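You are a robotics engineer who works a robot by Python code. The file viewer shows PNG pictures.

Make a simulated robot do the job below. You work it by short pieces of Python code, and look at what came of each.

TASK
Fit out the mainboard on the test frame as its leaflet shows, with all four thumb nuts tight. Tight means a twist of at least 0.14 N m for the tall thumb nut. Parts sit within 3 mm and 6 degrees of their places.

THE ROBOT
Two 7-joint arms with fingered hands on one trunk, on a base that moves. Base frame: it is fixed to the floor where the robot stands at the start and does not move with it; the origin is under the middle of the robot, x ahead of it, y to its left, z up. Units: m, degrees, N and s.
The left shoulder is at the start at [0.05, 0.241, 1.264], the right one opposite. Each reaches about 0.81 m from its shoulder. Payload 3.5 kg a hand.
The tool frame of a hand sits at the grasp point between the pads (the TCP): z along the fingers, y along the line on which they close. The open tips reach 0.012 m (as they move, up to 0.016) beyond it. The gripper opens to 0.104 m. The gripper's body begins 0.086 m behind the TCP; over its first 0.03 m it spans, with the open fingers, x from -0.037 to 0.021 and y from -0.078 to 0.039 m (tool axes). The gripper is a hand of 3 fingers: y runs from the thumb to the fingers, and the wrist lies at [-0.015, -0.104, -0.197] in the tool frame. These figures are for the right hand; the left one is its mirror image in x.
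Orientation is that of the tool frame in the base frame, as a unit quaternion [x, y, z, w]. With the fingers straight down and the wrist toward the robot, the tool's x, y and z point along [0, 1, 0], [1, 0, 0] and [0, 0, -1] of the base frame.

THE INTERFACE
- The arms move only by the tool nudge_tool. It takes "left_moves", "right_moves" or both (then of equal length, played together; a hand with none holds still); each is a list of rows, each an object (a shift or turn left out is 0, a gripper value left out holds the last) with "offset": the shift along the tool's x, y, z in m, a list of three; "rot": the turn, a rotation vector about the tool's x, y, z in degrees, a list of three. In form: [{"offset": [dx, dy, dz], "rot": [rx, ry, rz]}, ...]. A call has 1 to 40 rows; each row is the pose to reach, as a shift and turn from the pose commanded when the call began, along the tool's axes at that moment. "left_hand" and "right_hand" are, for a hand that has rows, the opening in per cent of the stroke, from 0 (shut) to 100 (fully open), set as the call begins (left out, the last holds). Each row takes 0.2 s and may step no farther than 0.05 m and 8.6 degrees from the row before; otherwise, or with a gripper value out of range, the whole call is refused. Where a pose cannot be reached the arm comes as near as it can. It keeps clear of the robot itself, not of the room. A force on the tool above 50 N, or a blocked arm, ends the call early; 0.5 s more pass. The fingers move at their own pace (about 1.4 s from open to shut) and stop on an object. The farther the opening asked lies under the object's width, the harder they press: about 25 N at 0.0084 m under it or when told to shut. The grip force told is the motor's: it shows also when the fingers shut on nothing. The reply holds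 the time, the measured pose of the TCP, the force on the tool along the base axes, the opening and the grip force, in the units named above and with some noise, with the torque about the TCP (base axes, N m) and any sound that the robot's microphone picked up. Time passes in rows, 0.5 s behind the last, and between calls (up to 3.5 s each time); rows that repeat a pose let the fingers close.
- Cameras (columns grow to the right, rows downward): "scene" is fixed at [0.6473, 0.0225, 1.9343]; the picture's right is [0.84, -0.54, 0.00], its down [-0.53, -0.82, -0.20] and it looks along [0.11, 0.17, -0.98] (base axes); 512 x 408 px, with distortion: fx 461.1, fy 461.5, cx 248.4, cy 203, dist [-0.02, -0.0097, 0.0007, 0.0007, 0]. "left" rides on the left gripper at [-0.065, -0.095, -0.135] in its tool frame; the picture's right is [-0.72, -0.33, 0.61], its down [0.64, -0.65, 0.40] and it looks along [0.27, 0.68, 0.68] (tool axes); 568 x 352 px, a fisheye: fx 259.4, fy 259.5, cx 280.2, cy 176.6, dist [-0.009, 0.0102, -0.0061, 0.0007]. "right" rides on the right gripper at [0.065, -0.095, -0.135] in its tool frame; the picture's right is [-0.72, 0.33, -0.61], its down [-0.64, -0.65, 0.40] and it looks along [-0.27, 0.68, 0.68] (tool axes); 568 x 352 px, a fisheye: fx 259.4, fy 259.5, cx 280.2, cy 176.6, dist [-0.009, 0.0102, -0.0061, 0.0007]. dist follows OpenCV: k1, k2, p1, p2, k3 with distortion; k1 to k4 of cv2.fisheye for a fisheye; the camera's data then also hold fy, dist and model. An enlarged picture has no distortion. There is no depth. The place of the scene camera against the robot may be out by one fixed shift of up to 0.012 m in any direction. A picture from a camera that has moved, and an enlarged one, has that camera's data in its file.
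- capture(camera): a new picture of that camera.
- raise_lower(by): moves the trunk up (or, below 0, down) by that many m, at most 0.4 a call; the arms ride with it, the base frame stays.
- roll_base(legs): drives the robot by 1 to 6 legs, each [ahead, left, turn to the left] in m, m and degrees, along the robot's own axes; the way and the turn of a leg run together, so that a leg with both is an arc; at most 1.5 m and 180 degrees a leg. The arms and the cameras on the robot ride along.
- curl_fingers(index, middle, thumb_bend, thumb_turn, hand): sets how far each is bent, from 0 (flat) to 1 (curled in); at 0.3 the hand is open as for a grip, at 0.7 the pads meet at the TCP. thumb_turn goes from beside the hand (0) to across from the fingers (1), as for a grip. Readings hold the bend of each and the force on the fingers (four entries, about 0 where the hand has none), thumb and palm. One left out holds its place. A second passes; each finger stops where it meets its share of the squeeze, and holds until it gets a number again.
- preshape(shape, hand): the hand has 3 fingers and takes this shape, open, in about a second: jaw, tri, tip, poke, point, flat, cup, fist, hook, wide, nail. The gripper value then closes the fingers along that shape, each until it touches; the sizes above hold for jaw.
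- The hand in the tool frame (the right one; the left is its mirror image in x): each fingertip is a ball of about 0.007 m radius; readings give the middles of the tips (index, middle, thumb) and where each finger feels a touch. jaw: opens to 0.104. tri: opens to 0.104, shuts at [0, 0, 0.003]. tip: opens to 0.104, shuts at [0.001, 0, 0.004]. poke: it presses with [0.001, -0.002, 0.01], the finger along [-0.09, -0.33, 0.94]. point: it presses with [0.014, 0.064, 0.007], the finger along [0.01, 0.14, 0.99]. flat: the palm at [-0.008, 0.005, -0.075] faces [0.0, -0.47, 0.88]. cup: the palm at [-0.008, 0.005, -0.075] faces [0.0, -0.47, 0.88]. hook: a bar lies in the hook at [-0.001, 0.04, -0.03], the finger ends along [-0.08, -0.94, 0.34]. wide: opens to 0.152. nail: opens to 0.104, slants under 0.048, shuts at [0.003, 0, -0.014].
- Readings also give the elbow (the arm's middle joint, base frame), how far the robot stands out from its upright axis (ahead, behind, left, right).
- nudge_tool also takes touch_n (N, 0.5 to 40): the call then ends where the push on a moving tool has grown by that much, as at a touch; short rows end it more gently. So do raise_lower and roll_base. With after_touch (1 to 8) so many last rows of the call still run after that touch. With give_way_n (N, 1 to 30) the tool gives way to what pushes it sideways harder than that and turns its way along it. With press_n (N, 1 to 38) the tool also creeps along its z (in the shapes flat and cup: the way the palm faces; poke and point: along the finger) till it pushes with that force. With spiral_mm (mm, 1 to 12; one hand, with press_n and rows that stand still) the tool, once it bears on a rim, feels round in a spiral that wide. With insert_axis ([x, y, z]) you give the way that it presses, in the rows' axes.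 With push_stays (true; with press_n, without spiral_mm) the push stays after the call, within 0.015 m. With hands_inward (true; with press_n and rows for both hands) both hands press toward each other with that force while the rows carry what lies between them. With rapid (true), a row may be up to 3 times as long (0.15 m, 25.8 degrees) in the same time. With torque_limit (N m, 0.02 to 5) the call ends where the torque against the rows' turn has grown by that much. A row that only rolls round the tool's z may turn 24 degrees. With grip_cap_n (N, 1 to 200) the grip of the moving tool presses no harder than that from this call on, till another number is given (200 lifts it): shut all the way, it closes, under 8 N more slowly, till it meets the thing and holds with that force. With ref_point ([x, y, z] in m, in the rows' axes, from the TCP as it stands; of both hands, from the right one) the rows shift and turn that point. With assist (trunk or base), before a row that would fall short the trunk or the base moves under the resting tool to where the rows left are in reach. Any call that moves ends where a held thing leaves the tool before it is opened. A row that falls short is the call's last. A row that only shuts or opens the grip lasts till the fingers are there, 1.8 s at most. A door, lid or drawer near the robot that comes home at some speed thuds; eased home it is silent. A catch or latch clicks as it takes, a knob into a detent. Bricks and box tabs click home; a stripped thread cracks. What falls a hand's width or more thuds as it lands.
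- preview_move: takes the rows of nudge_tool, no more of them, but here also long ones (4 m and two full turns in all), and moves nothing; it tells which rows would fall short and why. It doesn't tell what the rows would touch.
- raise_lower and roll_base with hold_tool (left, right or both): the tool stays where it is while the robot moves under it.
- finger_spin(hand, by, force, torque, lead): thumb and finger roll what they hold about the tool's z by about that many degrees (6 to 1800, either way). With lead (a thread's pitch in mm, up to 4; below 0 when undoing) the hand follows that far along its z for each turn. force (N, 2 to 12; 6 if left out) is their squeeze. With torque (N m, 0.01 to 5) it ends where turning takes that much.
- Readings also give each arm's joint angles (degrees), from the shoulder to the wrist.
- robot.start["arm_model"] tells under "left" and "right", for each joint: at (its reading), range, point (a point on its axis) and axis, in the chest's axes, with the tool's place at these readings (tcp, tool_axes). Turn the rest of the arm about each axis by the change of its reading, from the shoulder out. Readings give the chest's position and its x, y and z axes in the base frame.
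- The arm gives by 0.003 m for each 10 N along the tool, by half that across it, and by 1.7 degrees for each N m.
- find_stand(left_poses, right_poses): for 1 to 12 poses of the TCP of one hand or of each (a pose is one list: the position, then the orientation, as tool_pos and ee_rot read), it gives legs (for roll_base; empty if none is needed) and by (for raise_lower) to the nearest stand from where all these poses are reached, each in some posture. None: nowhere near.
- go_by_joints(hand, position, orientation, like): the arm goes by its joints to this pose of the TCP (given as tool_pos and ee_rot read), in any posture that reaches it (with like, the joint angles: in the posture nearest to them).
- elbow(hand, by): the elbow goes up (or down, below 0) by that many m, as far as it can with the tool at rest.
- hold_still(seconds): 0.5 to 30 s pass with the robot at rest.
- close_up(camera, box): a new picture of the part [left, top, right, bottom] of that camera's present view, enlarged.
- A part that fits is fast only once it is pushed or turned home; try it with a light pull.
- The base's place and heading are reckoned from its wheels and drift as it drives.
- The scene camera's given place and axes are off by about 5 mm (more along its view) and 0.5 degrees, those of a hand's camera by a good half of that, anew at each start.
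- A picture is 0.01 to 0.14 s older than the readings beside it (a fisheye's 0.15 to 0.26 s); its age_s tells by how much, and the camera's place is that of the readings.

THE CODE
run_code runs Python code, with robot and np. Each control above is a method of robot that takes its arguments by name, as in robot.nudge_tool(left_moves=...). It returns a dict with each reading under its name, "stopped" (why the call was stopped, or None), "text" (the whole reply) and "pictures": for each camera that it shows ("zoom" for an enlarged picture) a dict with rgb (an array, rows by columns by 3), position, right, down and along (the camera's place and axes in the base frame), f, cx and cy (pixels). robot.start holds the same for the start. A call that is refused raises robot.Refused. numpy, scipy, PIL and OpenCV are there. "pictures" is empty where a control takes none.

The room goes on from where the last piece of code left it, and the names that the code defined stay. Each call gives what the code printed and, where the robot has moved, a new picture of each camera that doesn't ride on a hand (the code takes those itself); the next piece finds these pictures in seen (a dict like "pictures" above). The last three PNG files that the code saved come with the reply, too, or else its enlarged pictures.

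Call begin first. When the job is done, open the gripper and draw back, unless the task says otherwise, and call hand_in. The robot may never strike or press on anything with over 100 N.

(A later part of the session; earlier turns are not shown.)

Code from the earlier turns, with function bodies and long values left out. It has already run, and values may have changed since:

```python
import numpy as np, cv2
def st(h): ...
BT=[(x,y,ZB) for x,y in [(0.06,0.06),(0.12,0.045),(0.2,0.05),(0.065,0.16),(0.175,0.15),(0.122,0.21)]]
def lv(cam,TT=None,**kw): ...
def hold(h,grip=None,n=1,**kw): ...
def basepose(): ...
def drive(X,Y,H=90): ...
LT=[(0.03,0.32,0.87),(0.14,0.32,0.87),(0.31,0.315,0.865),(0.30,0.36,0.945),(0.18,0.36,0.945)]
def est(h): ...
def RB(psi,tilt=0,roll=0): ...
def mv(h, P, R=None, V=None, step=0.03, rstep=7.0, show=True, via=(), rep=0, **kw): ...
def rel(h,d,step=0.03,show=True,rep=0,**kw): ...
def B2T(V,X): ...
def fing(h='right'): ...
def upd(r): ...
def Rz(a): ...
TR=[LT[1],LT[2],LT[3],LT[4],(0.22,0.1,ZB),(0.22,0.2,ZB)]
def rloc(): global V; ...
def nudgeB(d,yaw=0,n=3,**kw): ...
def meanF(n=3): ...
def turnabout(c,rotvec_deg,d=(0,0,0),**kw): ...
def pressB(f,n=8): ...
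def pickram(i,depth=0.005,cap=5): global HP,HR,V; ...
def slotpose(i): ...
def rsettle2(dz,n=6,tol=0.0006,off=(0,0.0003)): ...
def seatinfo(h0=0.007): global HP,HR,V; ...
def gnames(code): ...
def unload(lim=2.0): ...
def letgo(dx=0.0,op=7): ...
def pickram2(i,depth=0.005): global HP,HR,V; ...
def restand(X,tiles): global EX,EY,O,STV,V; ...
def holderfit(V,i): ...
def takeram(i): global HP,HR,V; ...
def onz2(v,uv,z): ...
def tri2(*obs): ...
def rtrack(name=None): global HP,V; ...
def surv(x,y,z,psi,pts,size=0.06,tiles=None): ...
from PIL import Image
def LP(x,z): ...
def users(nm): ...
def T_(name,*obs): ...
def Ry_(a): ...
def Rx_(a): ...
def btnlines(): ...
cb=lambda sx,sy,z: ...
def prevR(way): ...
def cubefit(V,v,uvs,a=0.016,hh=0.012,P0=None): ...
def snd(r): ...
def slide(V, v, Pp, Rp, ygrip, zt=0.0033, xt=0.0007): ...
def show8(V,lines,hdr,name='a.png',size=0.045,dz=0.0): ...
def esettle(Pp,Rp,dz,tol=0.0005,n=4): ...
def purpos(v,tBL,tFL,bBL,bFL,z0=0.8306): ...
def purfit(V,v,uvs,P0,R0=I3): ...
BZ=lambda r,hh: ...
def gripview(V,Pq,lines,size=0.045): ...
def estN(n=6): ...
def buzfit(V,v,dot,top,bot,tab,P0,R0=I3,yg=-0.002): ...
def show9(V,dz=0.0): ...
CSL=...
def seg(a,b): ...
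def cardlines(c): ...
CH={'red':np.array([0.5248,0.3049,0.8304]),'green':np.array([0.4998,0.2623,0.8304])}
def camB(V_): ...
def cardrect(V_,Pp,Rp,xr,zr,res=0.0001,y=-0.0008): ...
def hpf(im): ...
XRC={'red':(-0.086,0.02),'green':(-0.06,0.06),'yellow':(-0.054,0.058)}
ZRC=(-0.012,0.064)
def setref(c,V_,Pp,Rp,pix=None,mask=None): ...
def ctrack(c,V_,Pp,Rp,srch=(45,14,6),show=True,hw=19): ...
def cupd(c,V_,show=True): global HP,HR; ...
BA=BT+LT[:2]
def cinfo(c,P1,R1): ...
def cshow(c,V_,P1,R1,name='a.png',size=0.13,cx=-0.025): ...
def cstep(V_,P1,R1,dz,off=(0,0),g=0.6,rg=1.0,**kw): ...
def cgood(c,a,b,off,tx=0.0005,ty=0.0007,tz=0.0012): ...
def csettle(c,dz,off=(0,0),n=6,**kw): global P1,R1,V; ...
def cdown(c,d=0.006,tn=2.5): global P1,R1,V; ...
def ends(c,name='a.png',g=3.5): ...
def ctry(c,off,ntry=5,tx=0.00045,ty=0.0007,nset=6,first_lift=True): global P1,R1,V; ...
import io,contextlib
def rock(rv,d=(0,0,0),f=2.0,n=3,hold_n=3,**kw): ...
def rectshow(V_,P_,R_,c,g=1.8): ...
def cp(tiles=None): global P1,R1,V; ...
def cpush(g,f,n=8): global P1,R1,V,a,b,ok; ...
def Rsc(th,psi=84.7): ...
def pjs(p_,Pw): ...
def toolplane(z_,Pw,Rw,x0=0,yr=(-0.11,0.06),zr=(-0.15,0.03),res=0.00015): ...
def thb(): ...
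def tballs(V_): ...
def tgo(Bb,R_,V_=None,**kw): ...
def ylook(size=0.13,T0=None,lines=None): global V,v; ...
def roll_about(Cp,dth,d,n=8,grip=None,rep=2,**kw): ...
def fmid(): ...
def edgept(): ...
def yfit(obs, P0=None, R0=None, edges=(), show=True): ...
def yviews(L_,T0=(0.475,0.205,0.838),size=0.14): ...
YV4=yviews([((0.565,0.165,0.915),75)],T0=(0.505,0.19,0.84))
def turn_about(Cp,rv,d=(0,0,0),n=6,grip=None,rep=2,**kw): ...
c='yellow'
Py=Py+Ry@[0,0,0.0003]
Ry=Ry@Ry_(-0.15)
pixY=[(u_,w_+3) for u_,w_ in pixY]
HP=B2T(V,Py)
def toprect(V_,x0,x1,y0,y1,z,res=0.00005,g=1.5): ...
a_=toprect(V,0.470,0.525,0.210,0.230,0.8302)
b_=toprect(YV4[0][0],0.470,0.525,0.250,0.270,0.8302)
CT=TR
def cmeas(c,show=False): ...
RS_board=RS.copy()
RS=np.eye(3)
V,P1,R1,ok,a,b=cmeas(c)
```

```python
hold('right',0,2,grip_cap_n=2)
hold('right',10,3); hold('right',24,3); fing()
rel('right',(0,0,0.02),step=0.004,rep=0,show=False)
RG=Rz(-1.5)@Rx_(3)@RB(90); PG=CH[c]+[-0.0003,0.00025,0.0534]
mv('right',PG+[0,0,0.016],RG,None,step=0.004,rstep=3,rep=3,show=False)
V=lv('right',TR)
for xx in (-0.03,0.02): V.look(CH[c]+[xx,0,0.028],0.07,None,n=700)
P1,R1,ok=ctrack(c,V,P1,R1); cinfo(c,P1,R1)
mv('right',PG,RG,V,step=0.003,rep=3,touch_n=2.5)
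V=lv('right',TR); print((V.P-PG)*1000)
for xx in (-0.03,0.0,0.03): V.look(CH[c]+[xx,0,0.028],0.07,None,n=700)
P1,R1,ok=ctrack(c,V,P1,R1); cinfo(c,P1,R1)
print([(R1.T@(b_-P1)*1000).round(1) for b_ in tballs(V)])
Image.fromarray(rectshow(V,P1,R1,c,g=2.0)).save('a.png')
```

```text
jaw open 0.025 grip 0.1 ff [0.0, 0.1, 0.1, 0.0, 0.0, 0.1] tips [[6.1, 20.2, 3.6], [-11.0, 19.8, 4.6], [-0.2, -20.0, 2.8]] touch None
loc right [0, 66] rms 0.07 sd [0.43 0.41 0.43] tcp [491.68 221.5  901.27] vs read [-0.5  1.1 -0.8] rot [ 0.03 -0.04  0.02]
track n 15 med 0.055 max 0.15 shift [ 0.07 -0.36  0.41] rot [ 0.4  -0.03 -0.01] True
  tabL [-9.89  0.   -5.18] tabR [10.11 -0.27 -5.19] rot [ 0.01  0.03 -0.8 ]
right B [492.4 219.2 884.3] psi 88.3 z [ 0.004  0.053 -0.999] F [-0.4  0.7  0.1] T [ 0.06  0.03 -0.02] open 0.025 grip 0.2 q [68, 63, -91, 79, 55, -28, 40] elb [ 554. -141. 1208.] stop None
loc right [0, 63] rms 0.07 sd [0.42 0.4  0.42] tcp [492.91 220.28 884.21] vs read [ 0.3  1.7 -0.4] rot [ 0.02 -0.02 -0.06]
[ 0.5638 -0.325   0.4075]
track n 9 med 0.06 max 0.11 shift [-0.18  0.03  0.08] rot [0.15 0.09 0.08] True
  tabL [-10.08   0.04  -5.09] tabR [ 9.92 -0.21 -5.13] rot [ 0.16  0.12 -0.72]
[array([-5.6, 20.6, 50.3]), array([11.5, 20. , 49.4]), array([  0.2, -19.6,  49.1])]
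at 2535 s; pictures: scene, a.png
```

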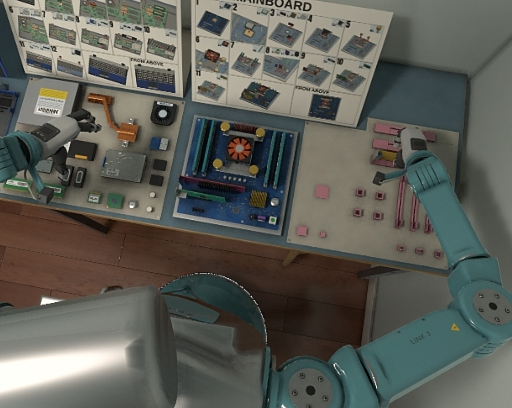

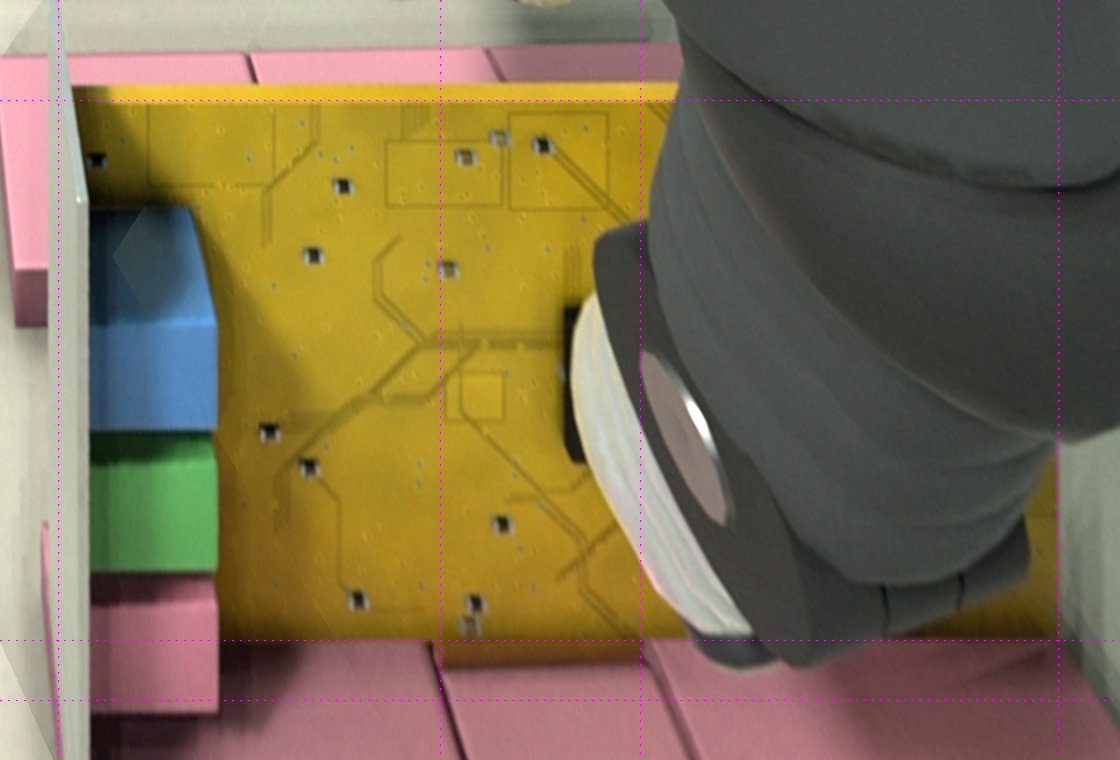

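```python
nudgeB((-0.0008,0,-0.0004),n=2)
hold('right',0,8,grip_cap_n=7); fing()
V=lv('right',TR); HP=B2T(V,P1); HR=V.Rt.T@R1
P1,R1,ok=cupd(c,V); cinfo(c,P1,R1)
V.look(P1+[0.04,0,0.028],0.07,None,n=700)
cam_=camB(V); zlow=min((P1+R1@[xx,0,0])[2] for xx in (-0.0482,0.0518))
s_=(0.8304-zlow)/(P1[2]-cam_[2])+1; P1n=cam_+(P1-cam_)*s_; print(s_,(P1n-P1)*1000)
Image.fromarray(rectshow(V,P1n,R1,c,g=2.0)).save('a.png')
```

```text
jaw open 0.0 grip 6.7 ff [2.8, 4.5, 0.0, 0.1, 7.1, 0.0] tips [[4.7, 4.4, 4.5], [-11.9, 4.5, 5.0], [-0.4, -6.0, 2.9]] touch [[0.0054, 0.0002, 0.0034], [-0.0113, 0.0004, 0.0049], [0.0001, -0.0012, 0.0022]]
loc right [0, 63] rms 0.08 sd [0.42 0.39 0.43] tcp [492.44 220.15 883.41] vs read [-1.   1.4 -0.3] rot [ 0.03 -0.03  0.02]
track n 23 med 0.049 max 0.15 shift [-0.12 -0.32  0.08] rot [ 0.73  0.09 -2.35] True
  tabL [-10.19   0.21  -4.99] tabR [ 9.78 -0.86 -5.07] rot [ 0.89  0.21 -3.08]
1.0041717112253594 [ 0.2807  0.4328 -0.7561]
at 2538 s; pictures: scene, a.png
```

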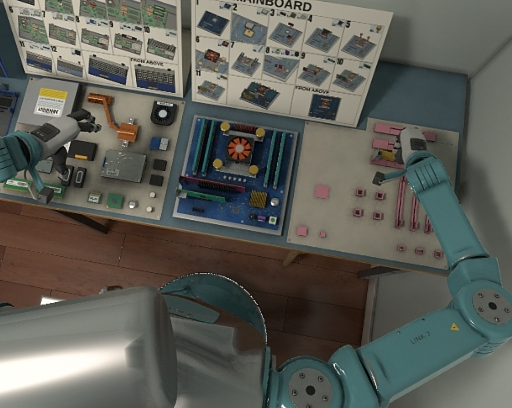

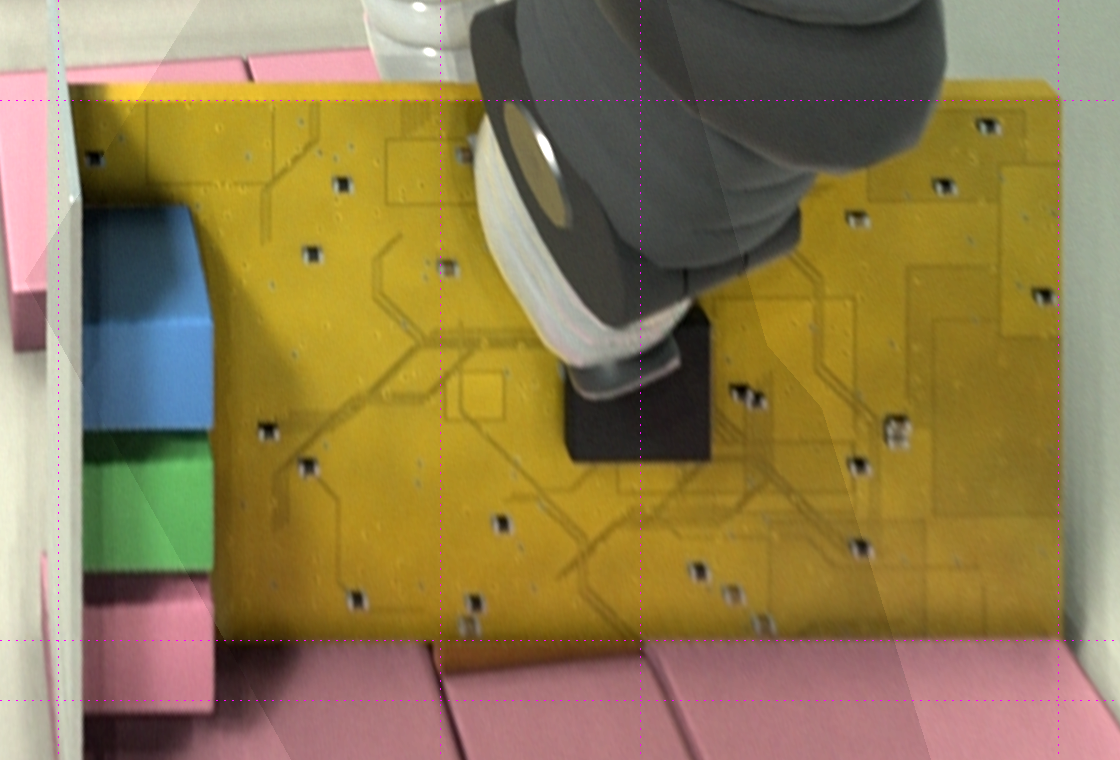

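```python
P1=P1n+R1@[0.0001,0,0]
pixY=[(312,254),(342,185),(268,431),(308,467),(357,600),(502,524),(474,614),(699,572),(734,595),(764,620),(861,548),(859,466),(897,431),(748,396),(857,219),(944,186),(988,126),(1035,296),(822,368),(585,548),(360,400),(265,190),(912,270),(762,472),(447,268),(420,345),(380,290)]
setref(c,V,P1,R1,[(u_-1,w_) for u_,w_ in pixY]); HP=B2T(V,P1); HR=V.Rt.T@R1; print(HP*1000)
nudgeB((0,0,0),yaw=2.0)
rel('right',(0,0,0.014),step=0.002,rep=1,touch_n=5); fing()
cp(); 
rel('right',(0,0,0.02),step=0.004,rep=2,show=False)
cp()
Image.fromarray(rectshow(V,P1,R1,c,g=2.0)).save('a.png')
```

```text
[-0.2487 -2.6562 52.7344]
right B [494.  218.6 897.3] psi 90.1 z [-0.005  0.052 -0.999] F [-0.7  0.2 -0.4] T [ 0.04  0.06 -0.01] open 0.0 grip 6.6 q [69, 65, -91, 80, 60, -28, 35] elb [ 556. -140. 1209.] stop None
jaw open 0.0 grip 6.6 ff [4.0, 3.6, 0.0, 0.0, 7.5, 0.1] tips [[5.0, 6.2, 4.7], [-11.6, 3.4, 3.4], [-0.5, -6.8, 2.9]] touch [[0.0057, 0.001, 0.0031], [-0.0105, -0.0008, 0.0036], [-0.001, -0.0024, 0.0023]]
loc right [0, 65] rms 0.06 sd [0.44 0.41 0.45] tcp [493.06 219.79 896.55] vs read [-0.9  1.  -0.8] rot [ 0.02 -0.05  0.02]
track n 26 med 0.024 max 0.07 shift [ 0.53 -1.13  0.22] rot [-1.32 -0.27 -4.86] True
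card [493.6 218.8 844. ] [-0.48  0.28 -6.15] HP [-0.77 -3.77 52.45] rel [-3.51 -0.1  -6.41]
loc right [0, 68] rms 0.05 sd [0.44 0.43 0.43] tcp [491.6  220.08 916.64] vs read [-0.2  1.1 -0.4] rot [ 0.02 -0.03 -0.  ]
track n 26 med 0.021 max 0.05 shift [ 0.01  0.11 -0.2 ] rot [-0.05 -0.01 -0.03] True
card [492.2 219.2 863.9] [-0.51  0.23 -6.21] HP [-0.79 -3.67 52.65] rel [-3.56 -0.11 -6.45]
at 2544 s; pictures: scene, a.png
```

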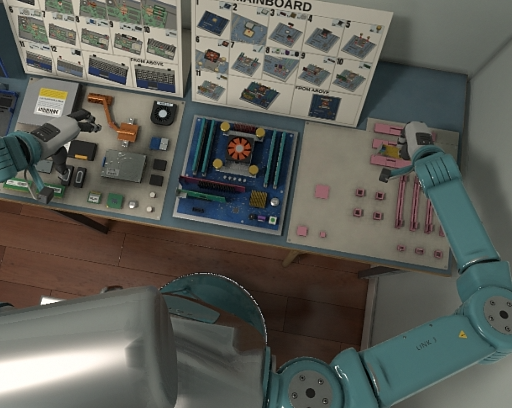

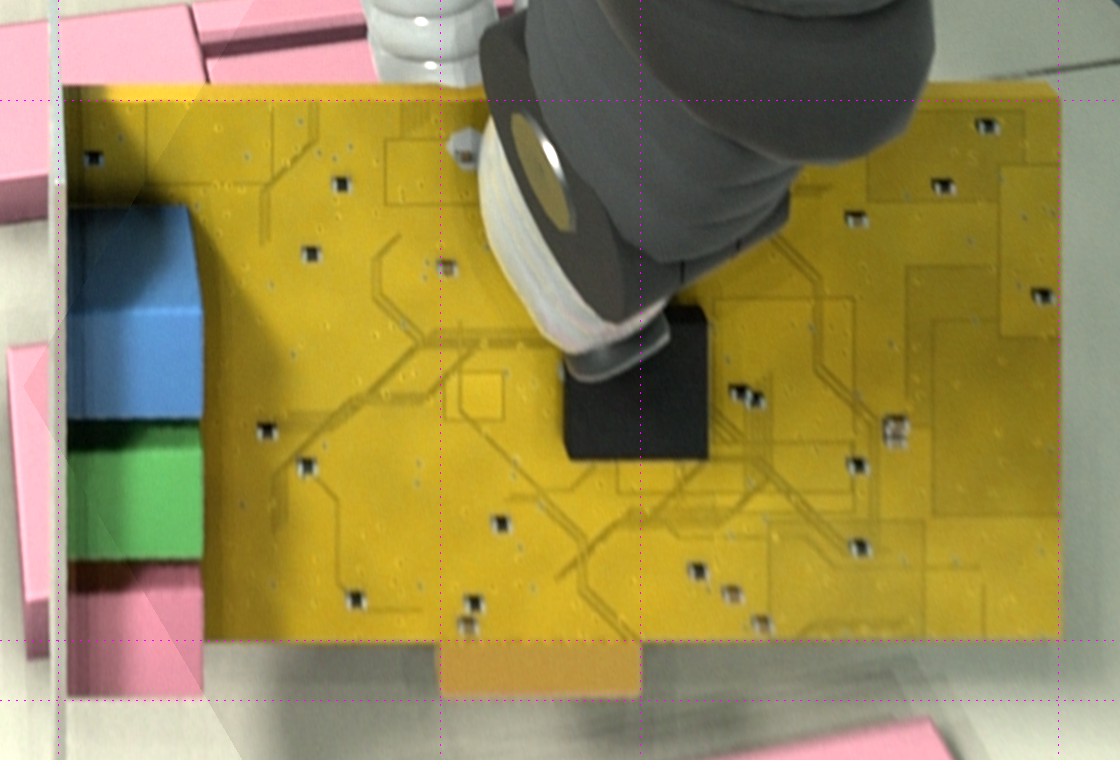

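```python
rel('right',(0,0,0.07),step=0.012,rep=0,show=False)
Rc=est('right').Rt
mv('right',np.array([0.49,0.12,0.99]),Rc,None,step=0.02,rep=0)
mv('right',np.array([0.36,0.045,0.985]),Rc,None,step=0.02,rep=1)
fing()
print(restand(-0.19,BT+LT[:5])); print(basepose())
PS=CSL[c]; RS=RS_board.copy(); CT=BA
V,P1,R1,ok,a,b=cmeas(c,True); print(HP*1000)
Rn=RS@R1.T@V.Rt
print(prevR([(PS+[0,0,0.128],Rn),(PS+[0,0,0.052],Rn)]).split('\n')[0])
cshow(c,V,P1,R1,size=0.2,cx=0);
```

```text
right B [488.3 115.8 989.4] psi 90.7 z [-0.001  0.056 -0.998] F [ 0.6  0.1 -0.5] T [ 0.    0.   -0.03] open 0.0 grip 7.1 q [74, 88, -88, 113, 54, -39, 43] elb [ 598. -246. 1266.] stop None
right B [359.6  47.9 986.9] psi 90.1 z [-0.007  0.051 -0.999] F [-0.2 -0.2  0.5] T [-0.   -0.04 -0.02] open 0.0 grip 6.8 q [68, 83, -88, 140, 30, -60, 75] elb [ 592. -225. 1251.] stop None
jaw open 0.0 grip 6.8 ff [4.1, 3.3, 0.0, 0.0, 7.3, 0.0] tips [[5.6, 6.2, 3.6], [-10.7, 4.3, 3.7], [0.1, -6.8, 3.1]] touch [[0.0065, 0.0016, 0.0035], [-0.0102, -0.0008, 0.003], [-0.0008, -0.0005, 0.0033]]
base (array([-0.1984, -0.3394]), np.float64(90.35702280397784)) None
loc right [0, 220] rms 0.09 sd [0.86 0.38 0.63] tcp [103.53  43.39 986.88] vs read [-3.1 -0.4  0. ] rot [-0.07  0.    0.13]
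frame moved [3.  0.6] -0.13 resid [[0.0, 0.0, 0.0]]
loc right [144, 223] rms 0.21 sd [0.14 0.08 0.15] tcp [103.04  43.4  986.62] vs read [-0.5  0.  -0.2] rot [-0.03 -0.03 -0.06]
right B [103.   43.4 986.4] psi 89.8 z [-0.006  0.047 -0.999] F [-0.4  0.3  0.4] T [0.04 0.01 0.03] open 0.0 grip 6.9 q [68, 83, -88, 140, 30, -60, 74] elb [ 338. -231. 1250.] stop None
True
(array([-0.2011, -0.3404]), np.float64(90.48333344230869))
track n 26 med 0.023 max 0.07 shift [-0.46 -0.54  0.22] rot [-0.63  0.15  0.12] True
  tabL [42.89 28.88 78.07] tabR [62.78 26.78 77.91] rot [-1.38  0.54 -6.02]
[-0.321  -4.1948 52.413 ]
right hand would fall short: row 1 (row 1: joint 4 at its end (1 is at the shoulder); short by 0.025 m and 2.0 degrees; another posture of the arm reaches the last pose; with assist the robot looks for a place from which the rows are in reach)
at 2552 s; pictures: scene, a.png
```

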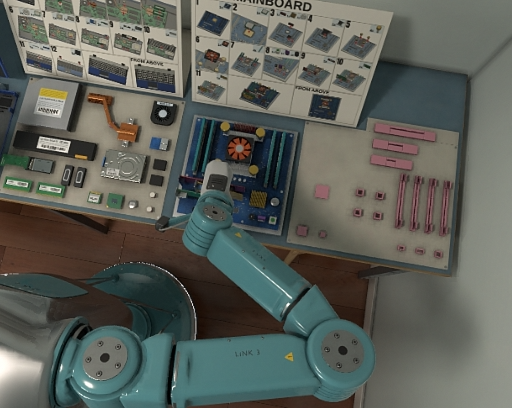

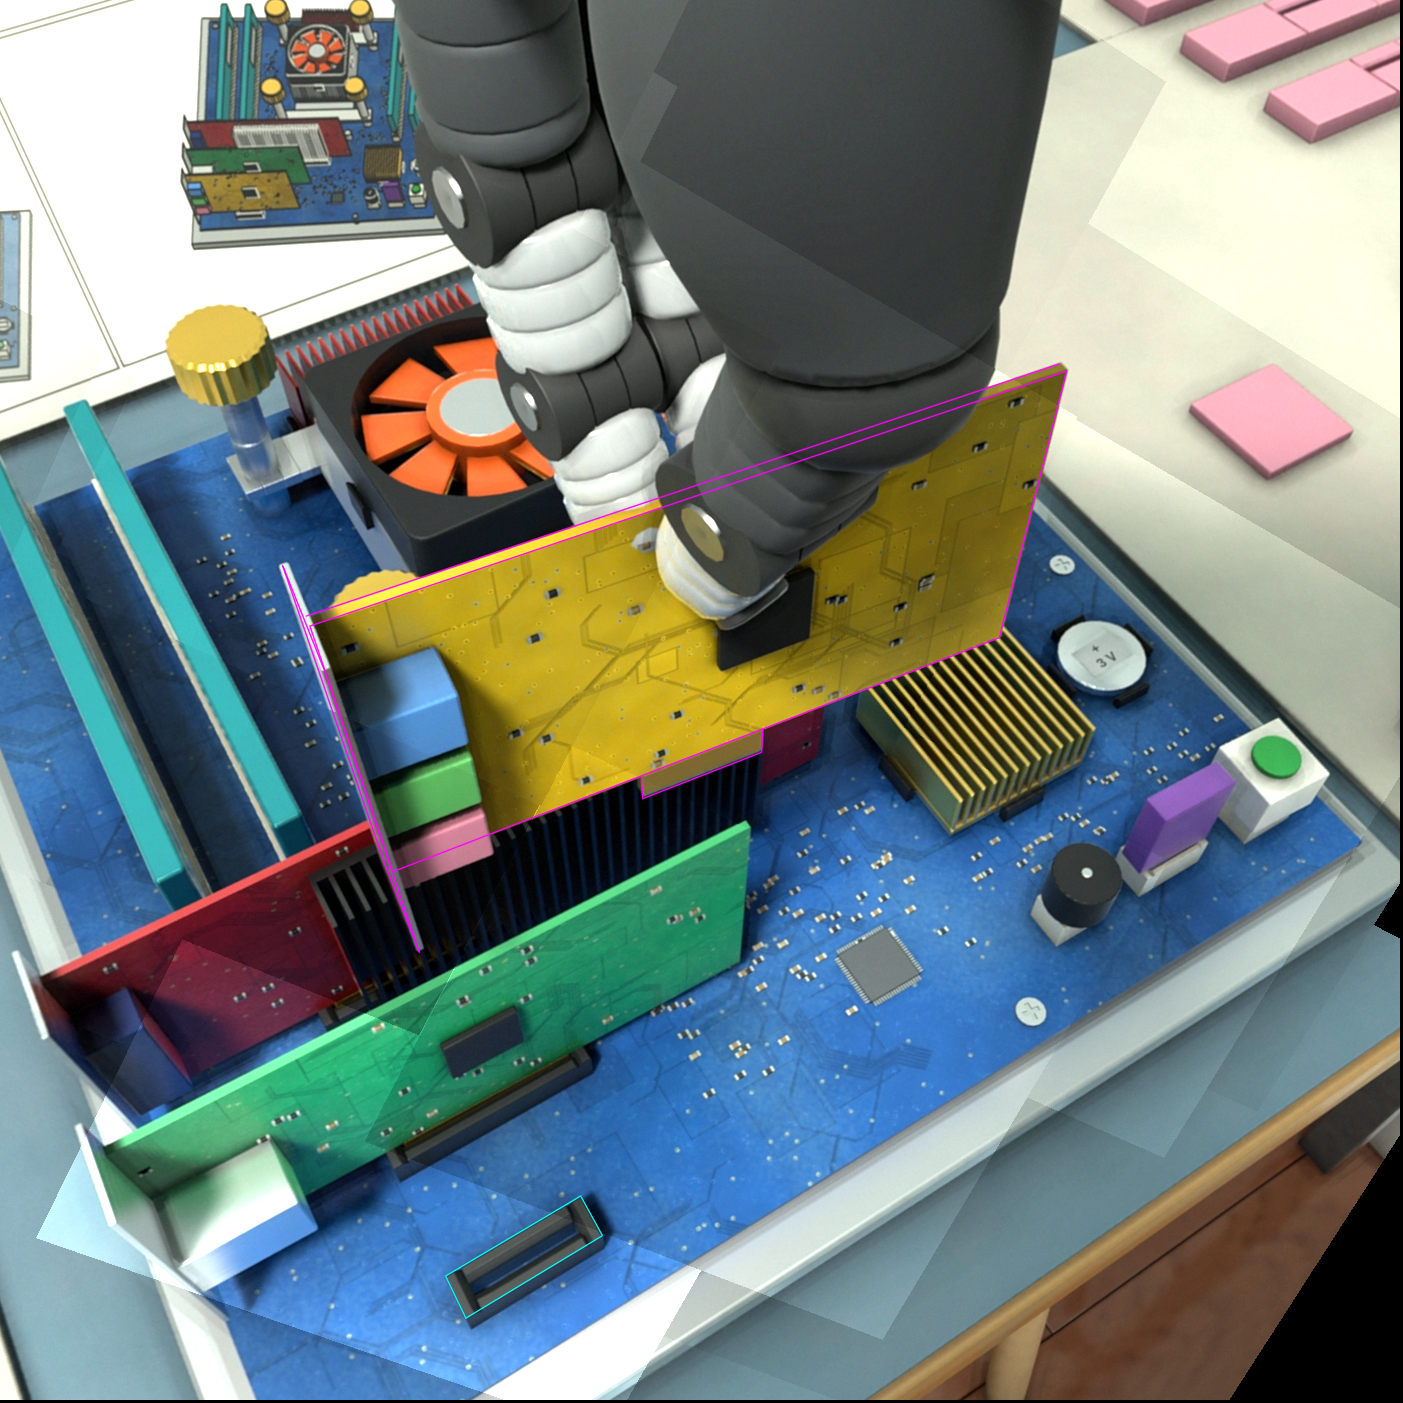

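```python
drive(-0.195,-0.39); upd(robot.hold_still(seconds=0.6))
print(restand(None,BT+LT[:5])); print(basepose())
V,P1,R1,ok,a,b=cmeas(c,True); print(HP*1000)
Rn=RS@R1.T@V.Rt
print(prevR([(PS+[0,0,0.128],Rn),(PS+[0,0,0.052],Rn)]).split('\n')[0])
```

```text
base (array([-0.1941, -0.3901]), np.float64(90.68333344230868)) None
loc right [59, 253] rms 0.20 sd [0.16 0.08 0.24] tcp [109.73  -5.89 986.4 ] vs read [-0.7 -0.4 -1.4] rot [-0.08  0.04 -0.04]
frame moved [0.7 0.3] 0.04 resid [[0.0, 0.0, -1.4]]
loc right [73, 253] rms 0.21 sd [0.16 0.08 0.22] tcp [109.76  -5.77 986.45] vs read [ 0.   0.1 -1.4] rot [-0.1   0.04  0.  ]
right B [109.4  -6.4 987.4] psi 89.8 z [-0.006  0.049 -0.999] F [ 0.2  0.4 -0.3] T [ 0.04 -0.    0.  ] open 0.0 grip 6.8 q [68, 83, -88, 140, 30, -60, 74] elb [ 341. -282. 1249.] stop None
True
(array([-0.195 , -0.3904]), np.float64(90.63983870194433))
track n 26 med 0.034 max 0.13 shift [ 0.06  0.06 -0.07] rot [ 0.01 -0.05 -0.03] True
  tabL [ 49.98 -20.24  77.81] tabR [ 69.87 -22.36  77.66] rot [-1.39  0.52 -6.07]
[-0.3824 -4.1362 52.4845]
every row is in reach
at 2554 s; pictures: scene, 8130_zoom.png, 8131_zoom.png, 8132_zoom.png
```

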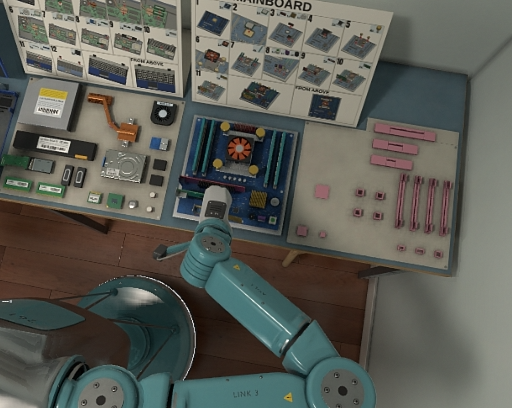

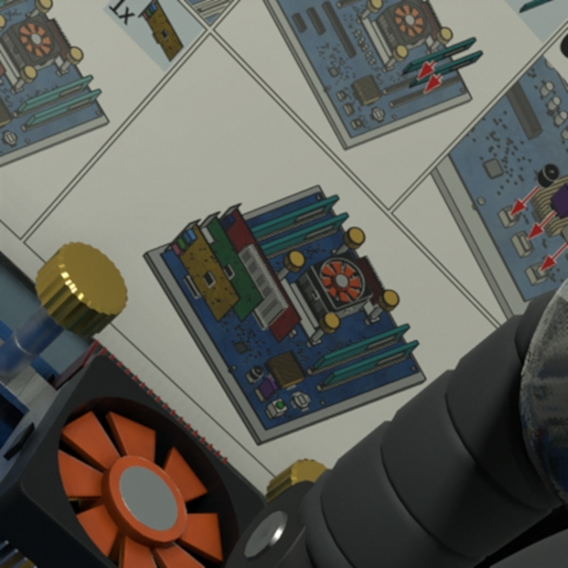

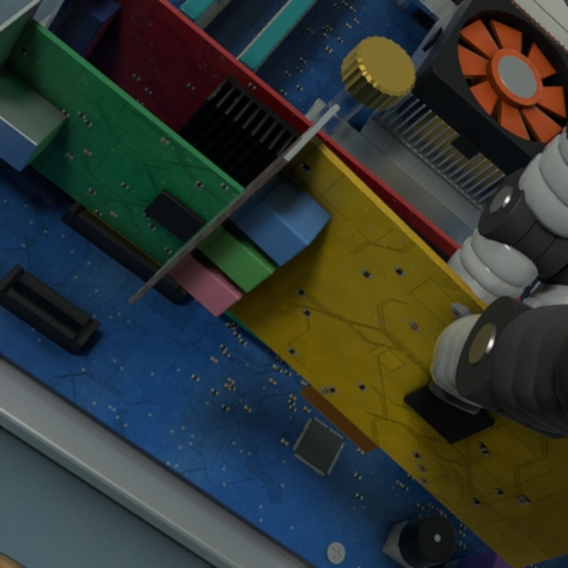

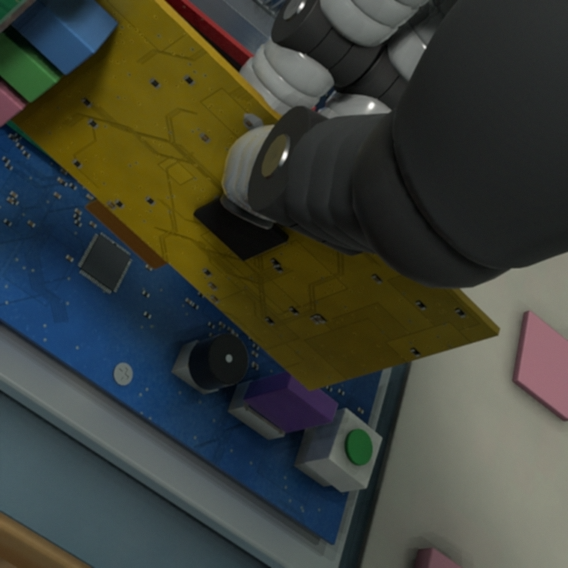

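```python
import inspect
print(c,PS,RS)
st('right')
```

```text
yellow [0.0499 0.0142 0.85  ] [[ 1.      0.0066  0.    ]
 [-0.0066  1.     -0.    ]
 [-0.      0.      1.    ]]
right B [109.4  -6.4 987.4] psi 89.8 z [-0.006  0.049 -0.999] F [ 0.2  0.4 -0.3] T [ 0.04 -0.    0.  ] open 0.0 grip 6.8 q [68, 83, -88, 140, 30, -60, 74] elb [ 341. -282. 1249.] stop None
at 2554 s; pictures: none, as the robot has not moved
```

```python
off=(0.0002,0.0001)
V,P1,R1,ok,a,b=cmeas(c)
if ok:
    r=cstep(V,P1,R1,0.075,off,g=1,step=0.012)
    st('right')
    V,P1,R1,ok,a,b=cmeas(c)
    print(ok,(HP*1000).round(1))
    V.look(PS+[0,0,0.04],0.18,'a.png',n=900,gain=2.0)
```

```text
tabL [ 49.95 -20.27  77.85] tabR [ 69.83 -22.38  77.69] rot [-1.39  0.52 -6.06]
right B [ 49.2  13.6 977.8] psi 95.8 z [-0.005  0.07  -0.998] F [ 0.4 -0.1 -0.4] T [ 0.01 -0.   -0.01] open 0.0 grip 7.2 q [67, 70, -88, 137, 27, -66, 75] elb [ 325. -225. 1221.] stop None
  tabL [-10.02  -0.43  69.17] tabR [ 9.98 -0.5  69.13] rot [-0.24  0.12 -0.21]
True [-0.4 -4.1 52.6]
at 2556 s; pictures: scene, a.png
```

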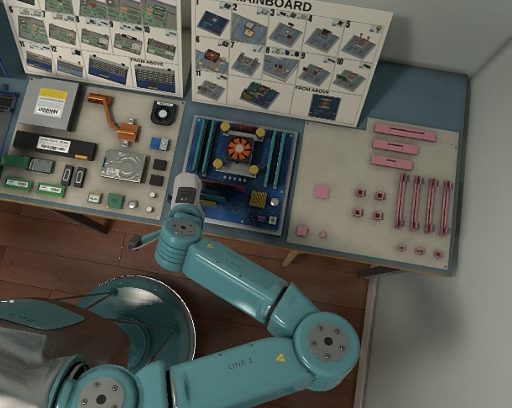

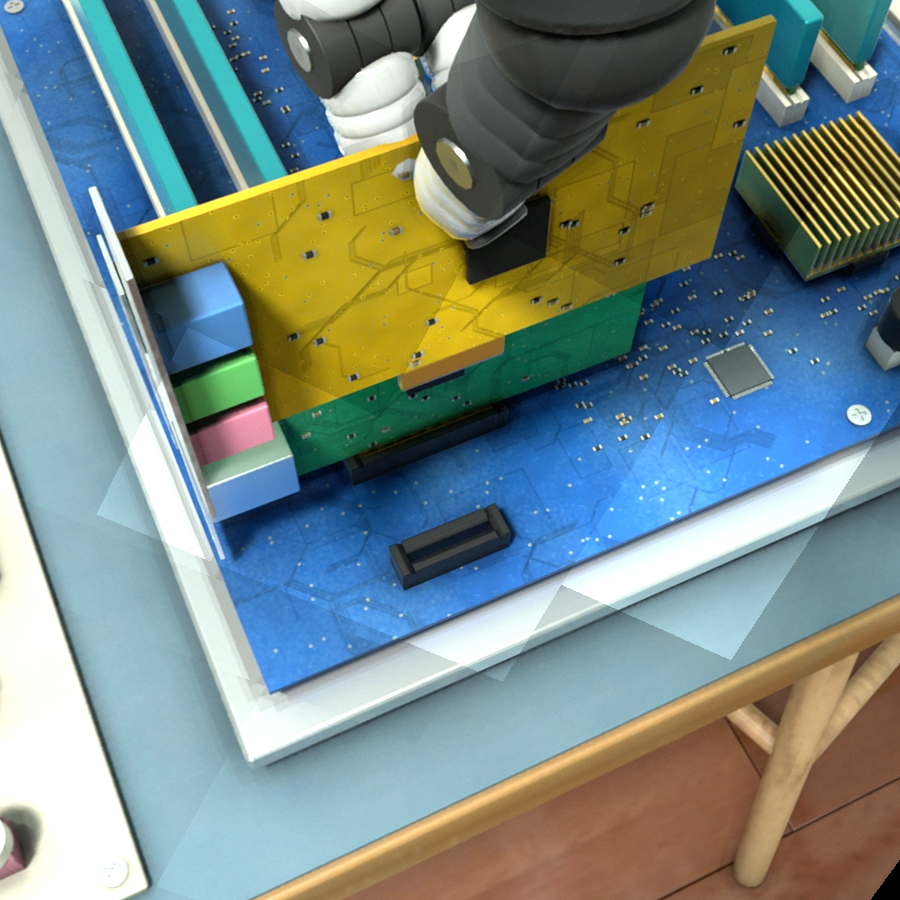

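```python
r=cstep(V,P1,R1,0.03,off,g=1,step=0.006,touch_n=3); print(r['stopped'])
V,P1,R1,ok,a,b=cmeas(c)
if ok and not r['stopped']:
    r=cstep(V,P1,R1,0.012,off,g=0.8,step=0.004,touch_n=3); print(r['stopped'])
    V,P1,R1,ok,a,b=cmeas(c)
st('right'); fing()
V.look(PS+[0,0,0.03],0.16,'c.png',n=900,gain=2.0)
ends(c)
```

```text
None
  tabL [-9.22  0.27 24.82] tabR [10.78  0.42 24.82] rot [ 0.26 -0.01  0.42]
None
  tabL [-9.89 -0.31  4.02] tabR [10.11 -0.33  4.06] rot [-0.21 -0.12 -0.06]
right B [ 50.3  14.3 913.9] psi 95.8 z [-0.006  0.072 -0.997] F [-0.  -0.1 -0.6] T [-0.01 -0.02 -0.03] open 0.0 grip 7.0 q [60, 67, -92, 130, 14, -60, 80] elb [ 313. -217. 1196.] stop None
jaw open 0.0 grip 7.0 ff [3.7, 3.1, 0.0, 0.0, 6.8, 0.0] tips [[5.6, 6.2, 3.6], [-10.7, 4.3, 3.7], [0.1, -6.8, 3.1]] touch [[0.0062, 0.0012, 0.003], [-0.0099, -0.0009, 0.004], [-0.0007, -0.0008, 0.0027]]
at 2560 s; pictures: scene, c.png, a.png, b.png
```

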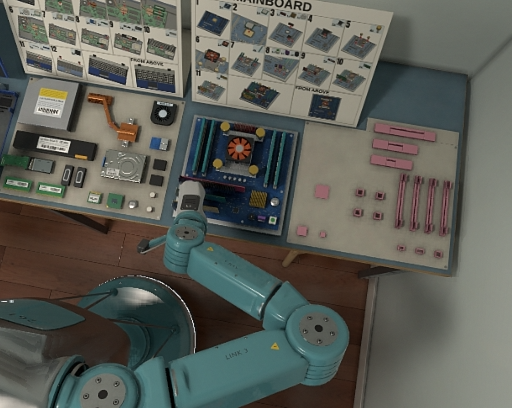

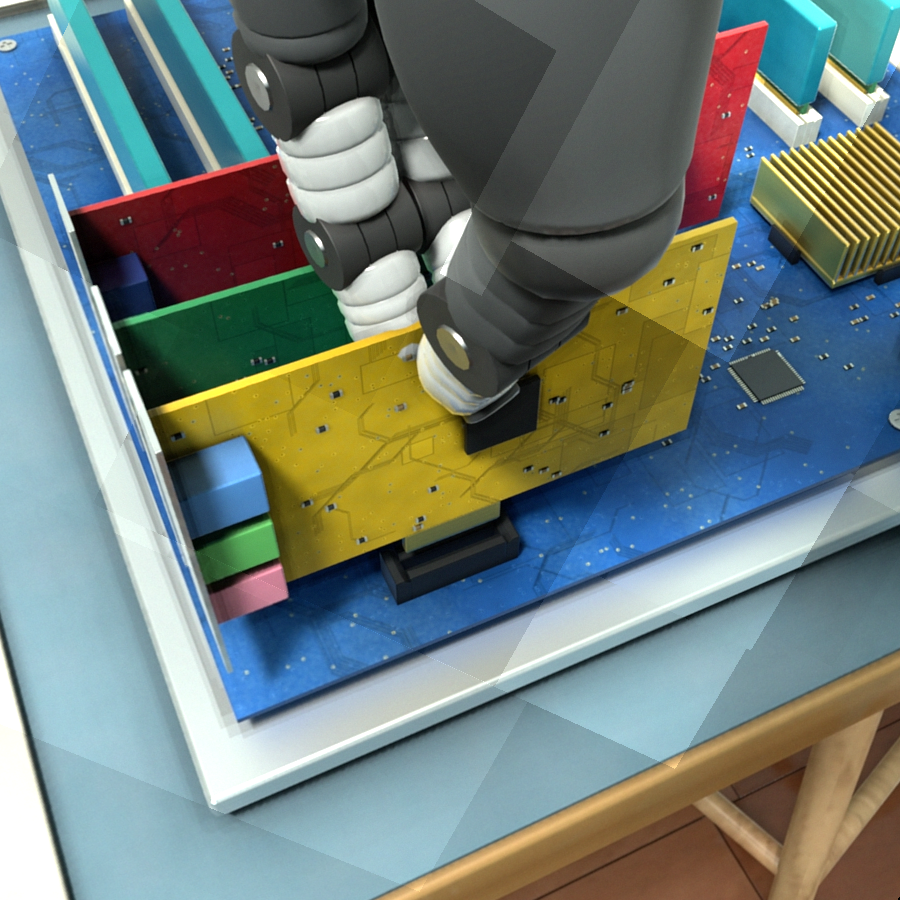

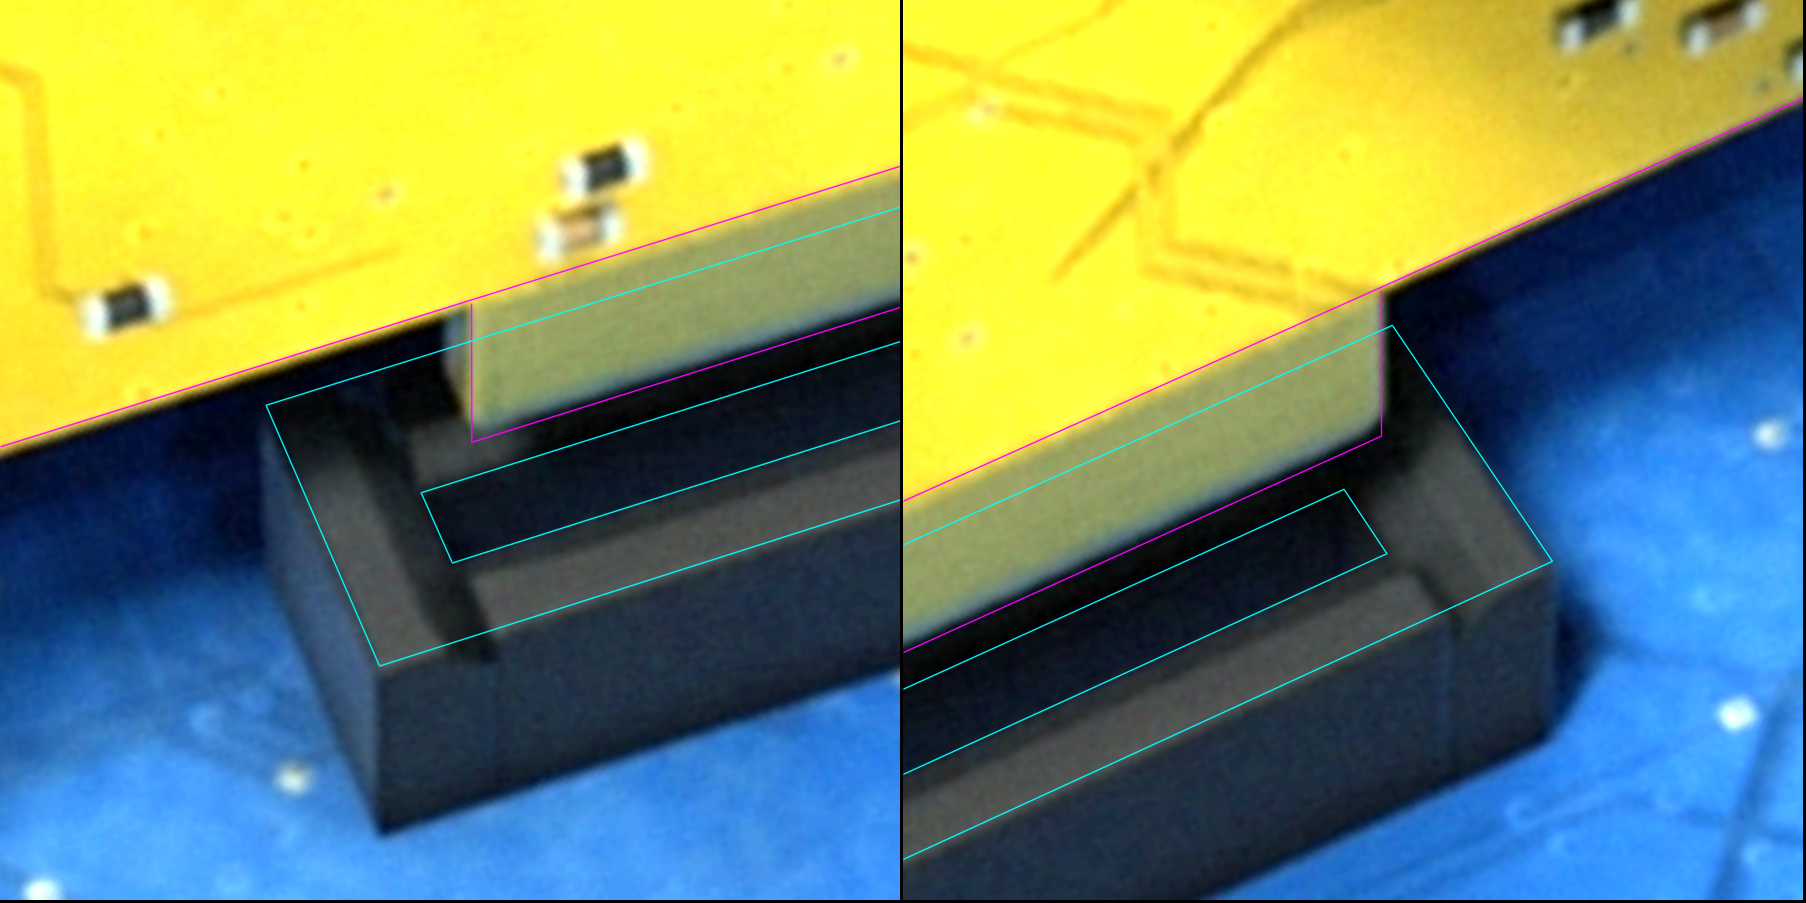

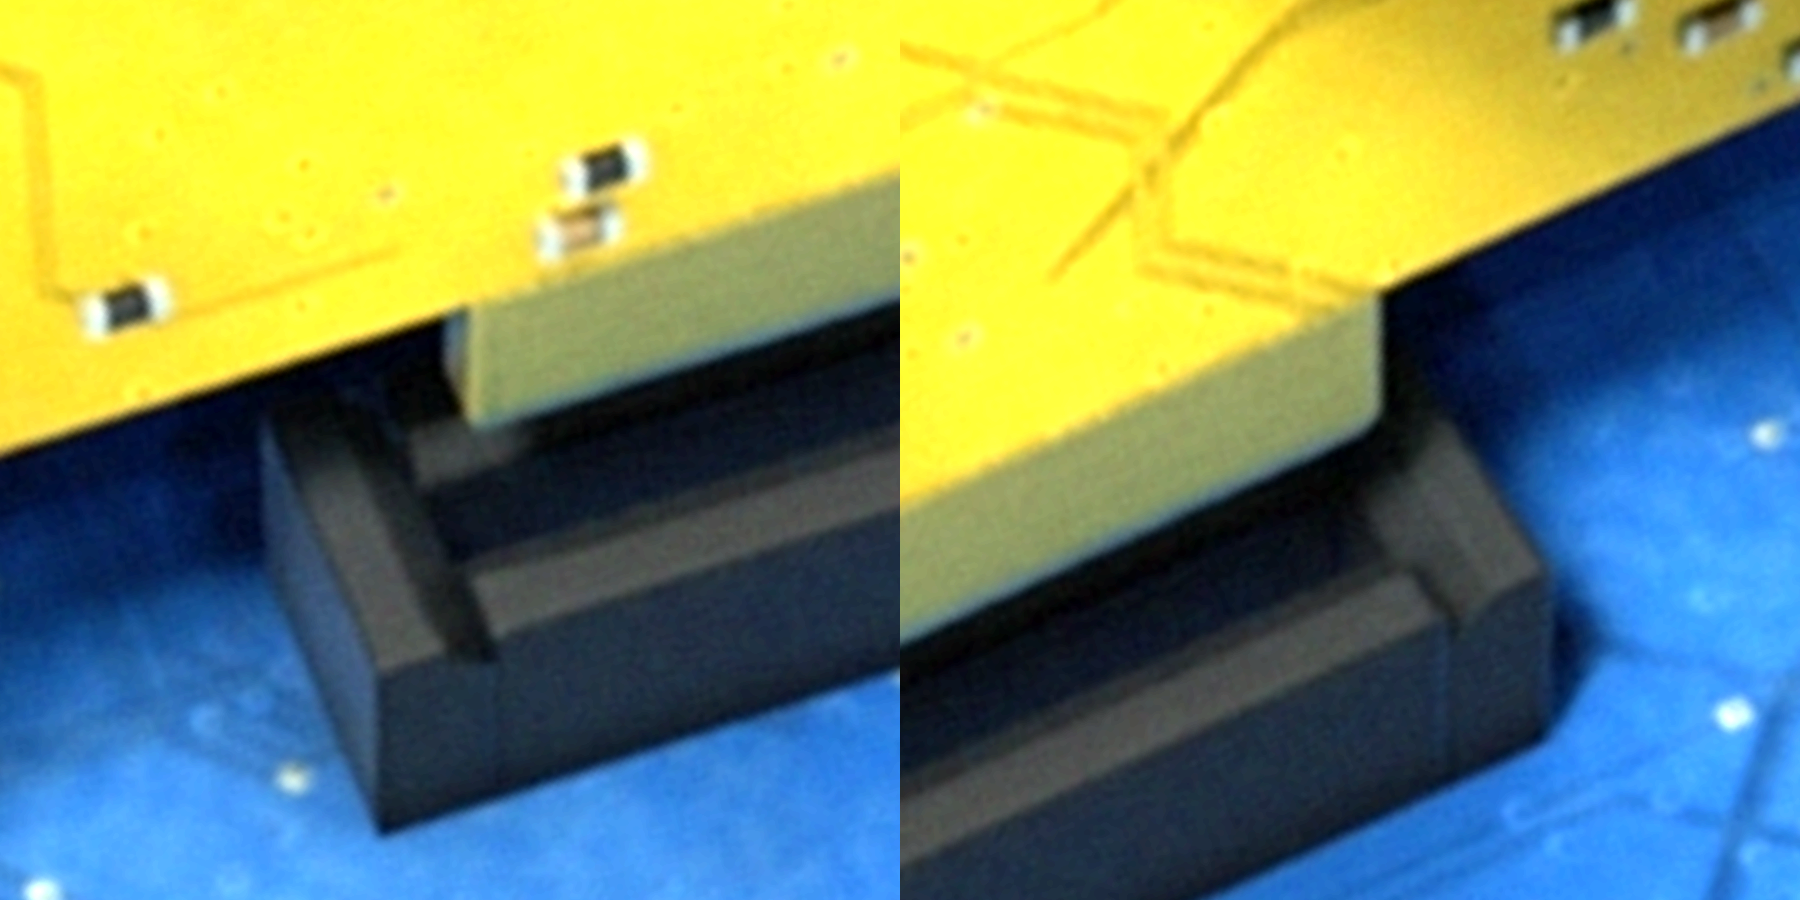

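```python
print(csettle(c,0.009,off,n=4))
print(ctry(c,off,ntry=1,first_lift=False,ty=0.0005,tx=0.0004))
st('right'); fing()
ends(c)
```

```text
tabL [-9.88 -0.3   4.  ] tabR [10.12 -0.32  4.05] rot [-0.19 -0.13 -0.07]
True
  tabL [-9.87 -0.29  4.  ] tabR [10.13 -0.31  4.04] rot [-0.2  -0.13 -0.07]
  tabL [-9.1  -0.01  1.02] tabR [10.9  -0.04  1.07] rot [ 0.04 -0.14 -0.08]
  tabL [-8.96  0.07  0.56] tabR [11.04  0.02  0.74] rot [ 0.1  -0.51 -0.14]
  tabL [-10.77   0.84   2.46] tabR [9.23 0.81 2.52] rot [-0.14 -0.18 -0.11]
  tabL [-10.41   0.72   1.7 ] tabR [9.59 0.67 1.78] rot [-0.23 -0.22 -0.15]
  tabL [-9.5   1.01  1.29] tabR [10.5   0.98  1.38] rot [-0.14 -0.25 -0.09]
  tabL [-9.26 -0.08  1.11] tabR [10.74 -0.12  1.18] rot [-0.21 -0.21 -0.12]
down
  tabL [-9.14  0.25 -0.92] tabR [10.85  0.05 -0.46] rot [ 0.11 -1.31 -0.56]
False
right B [ 47.9  13.8 908.7] psi 95.8 z [-0.006  0.072 -0.997] F [ 0.3 -0.4  1.9] T [0.01 0.01 0.01] open 0.0 grip 6.9 q [59, 66, -92, 129, 14, -60, 81] elb [ 310. -216. 1193.] stop None
jaw open 0.0 grip 6.9 ff [3.9, 3.3, 0.0, 0.0, 7.4, 0.0] tips [[5.6, 6.2, 3.6], [-10.7, 4.3, 3.7], [0.1, -6.8, 3.1]] touch [[0.0063, 0.0013, 0.0036], [-0.0093, -0.0007, 0.0041], [-0.0006, -0.0019, 0.0022]]
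at 2567 s; pictures: scene, a.png, b.png
```

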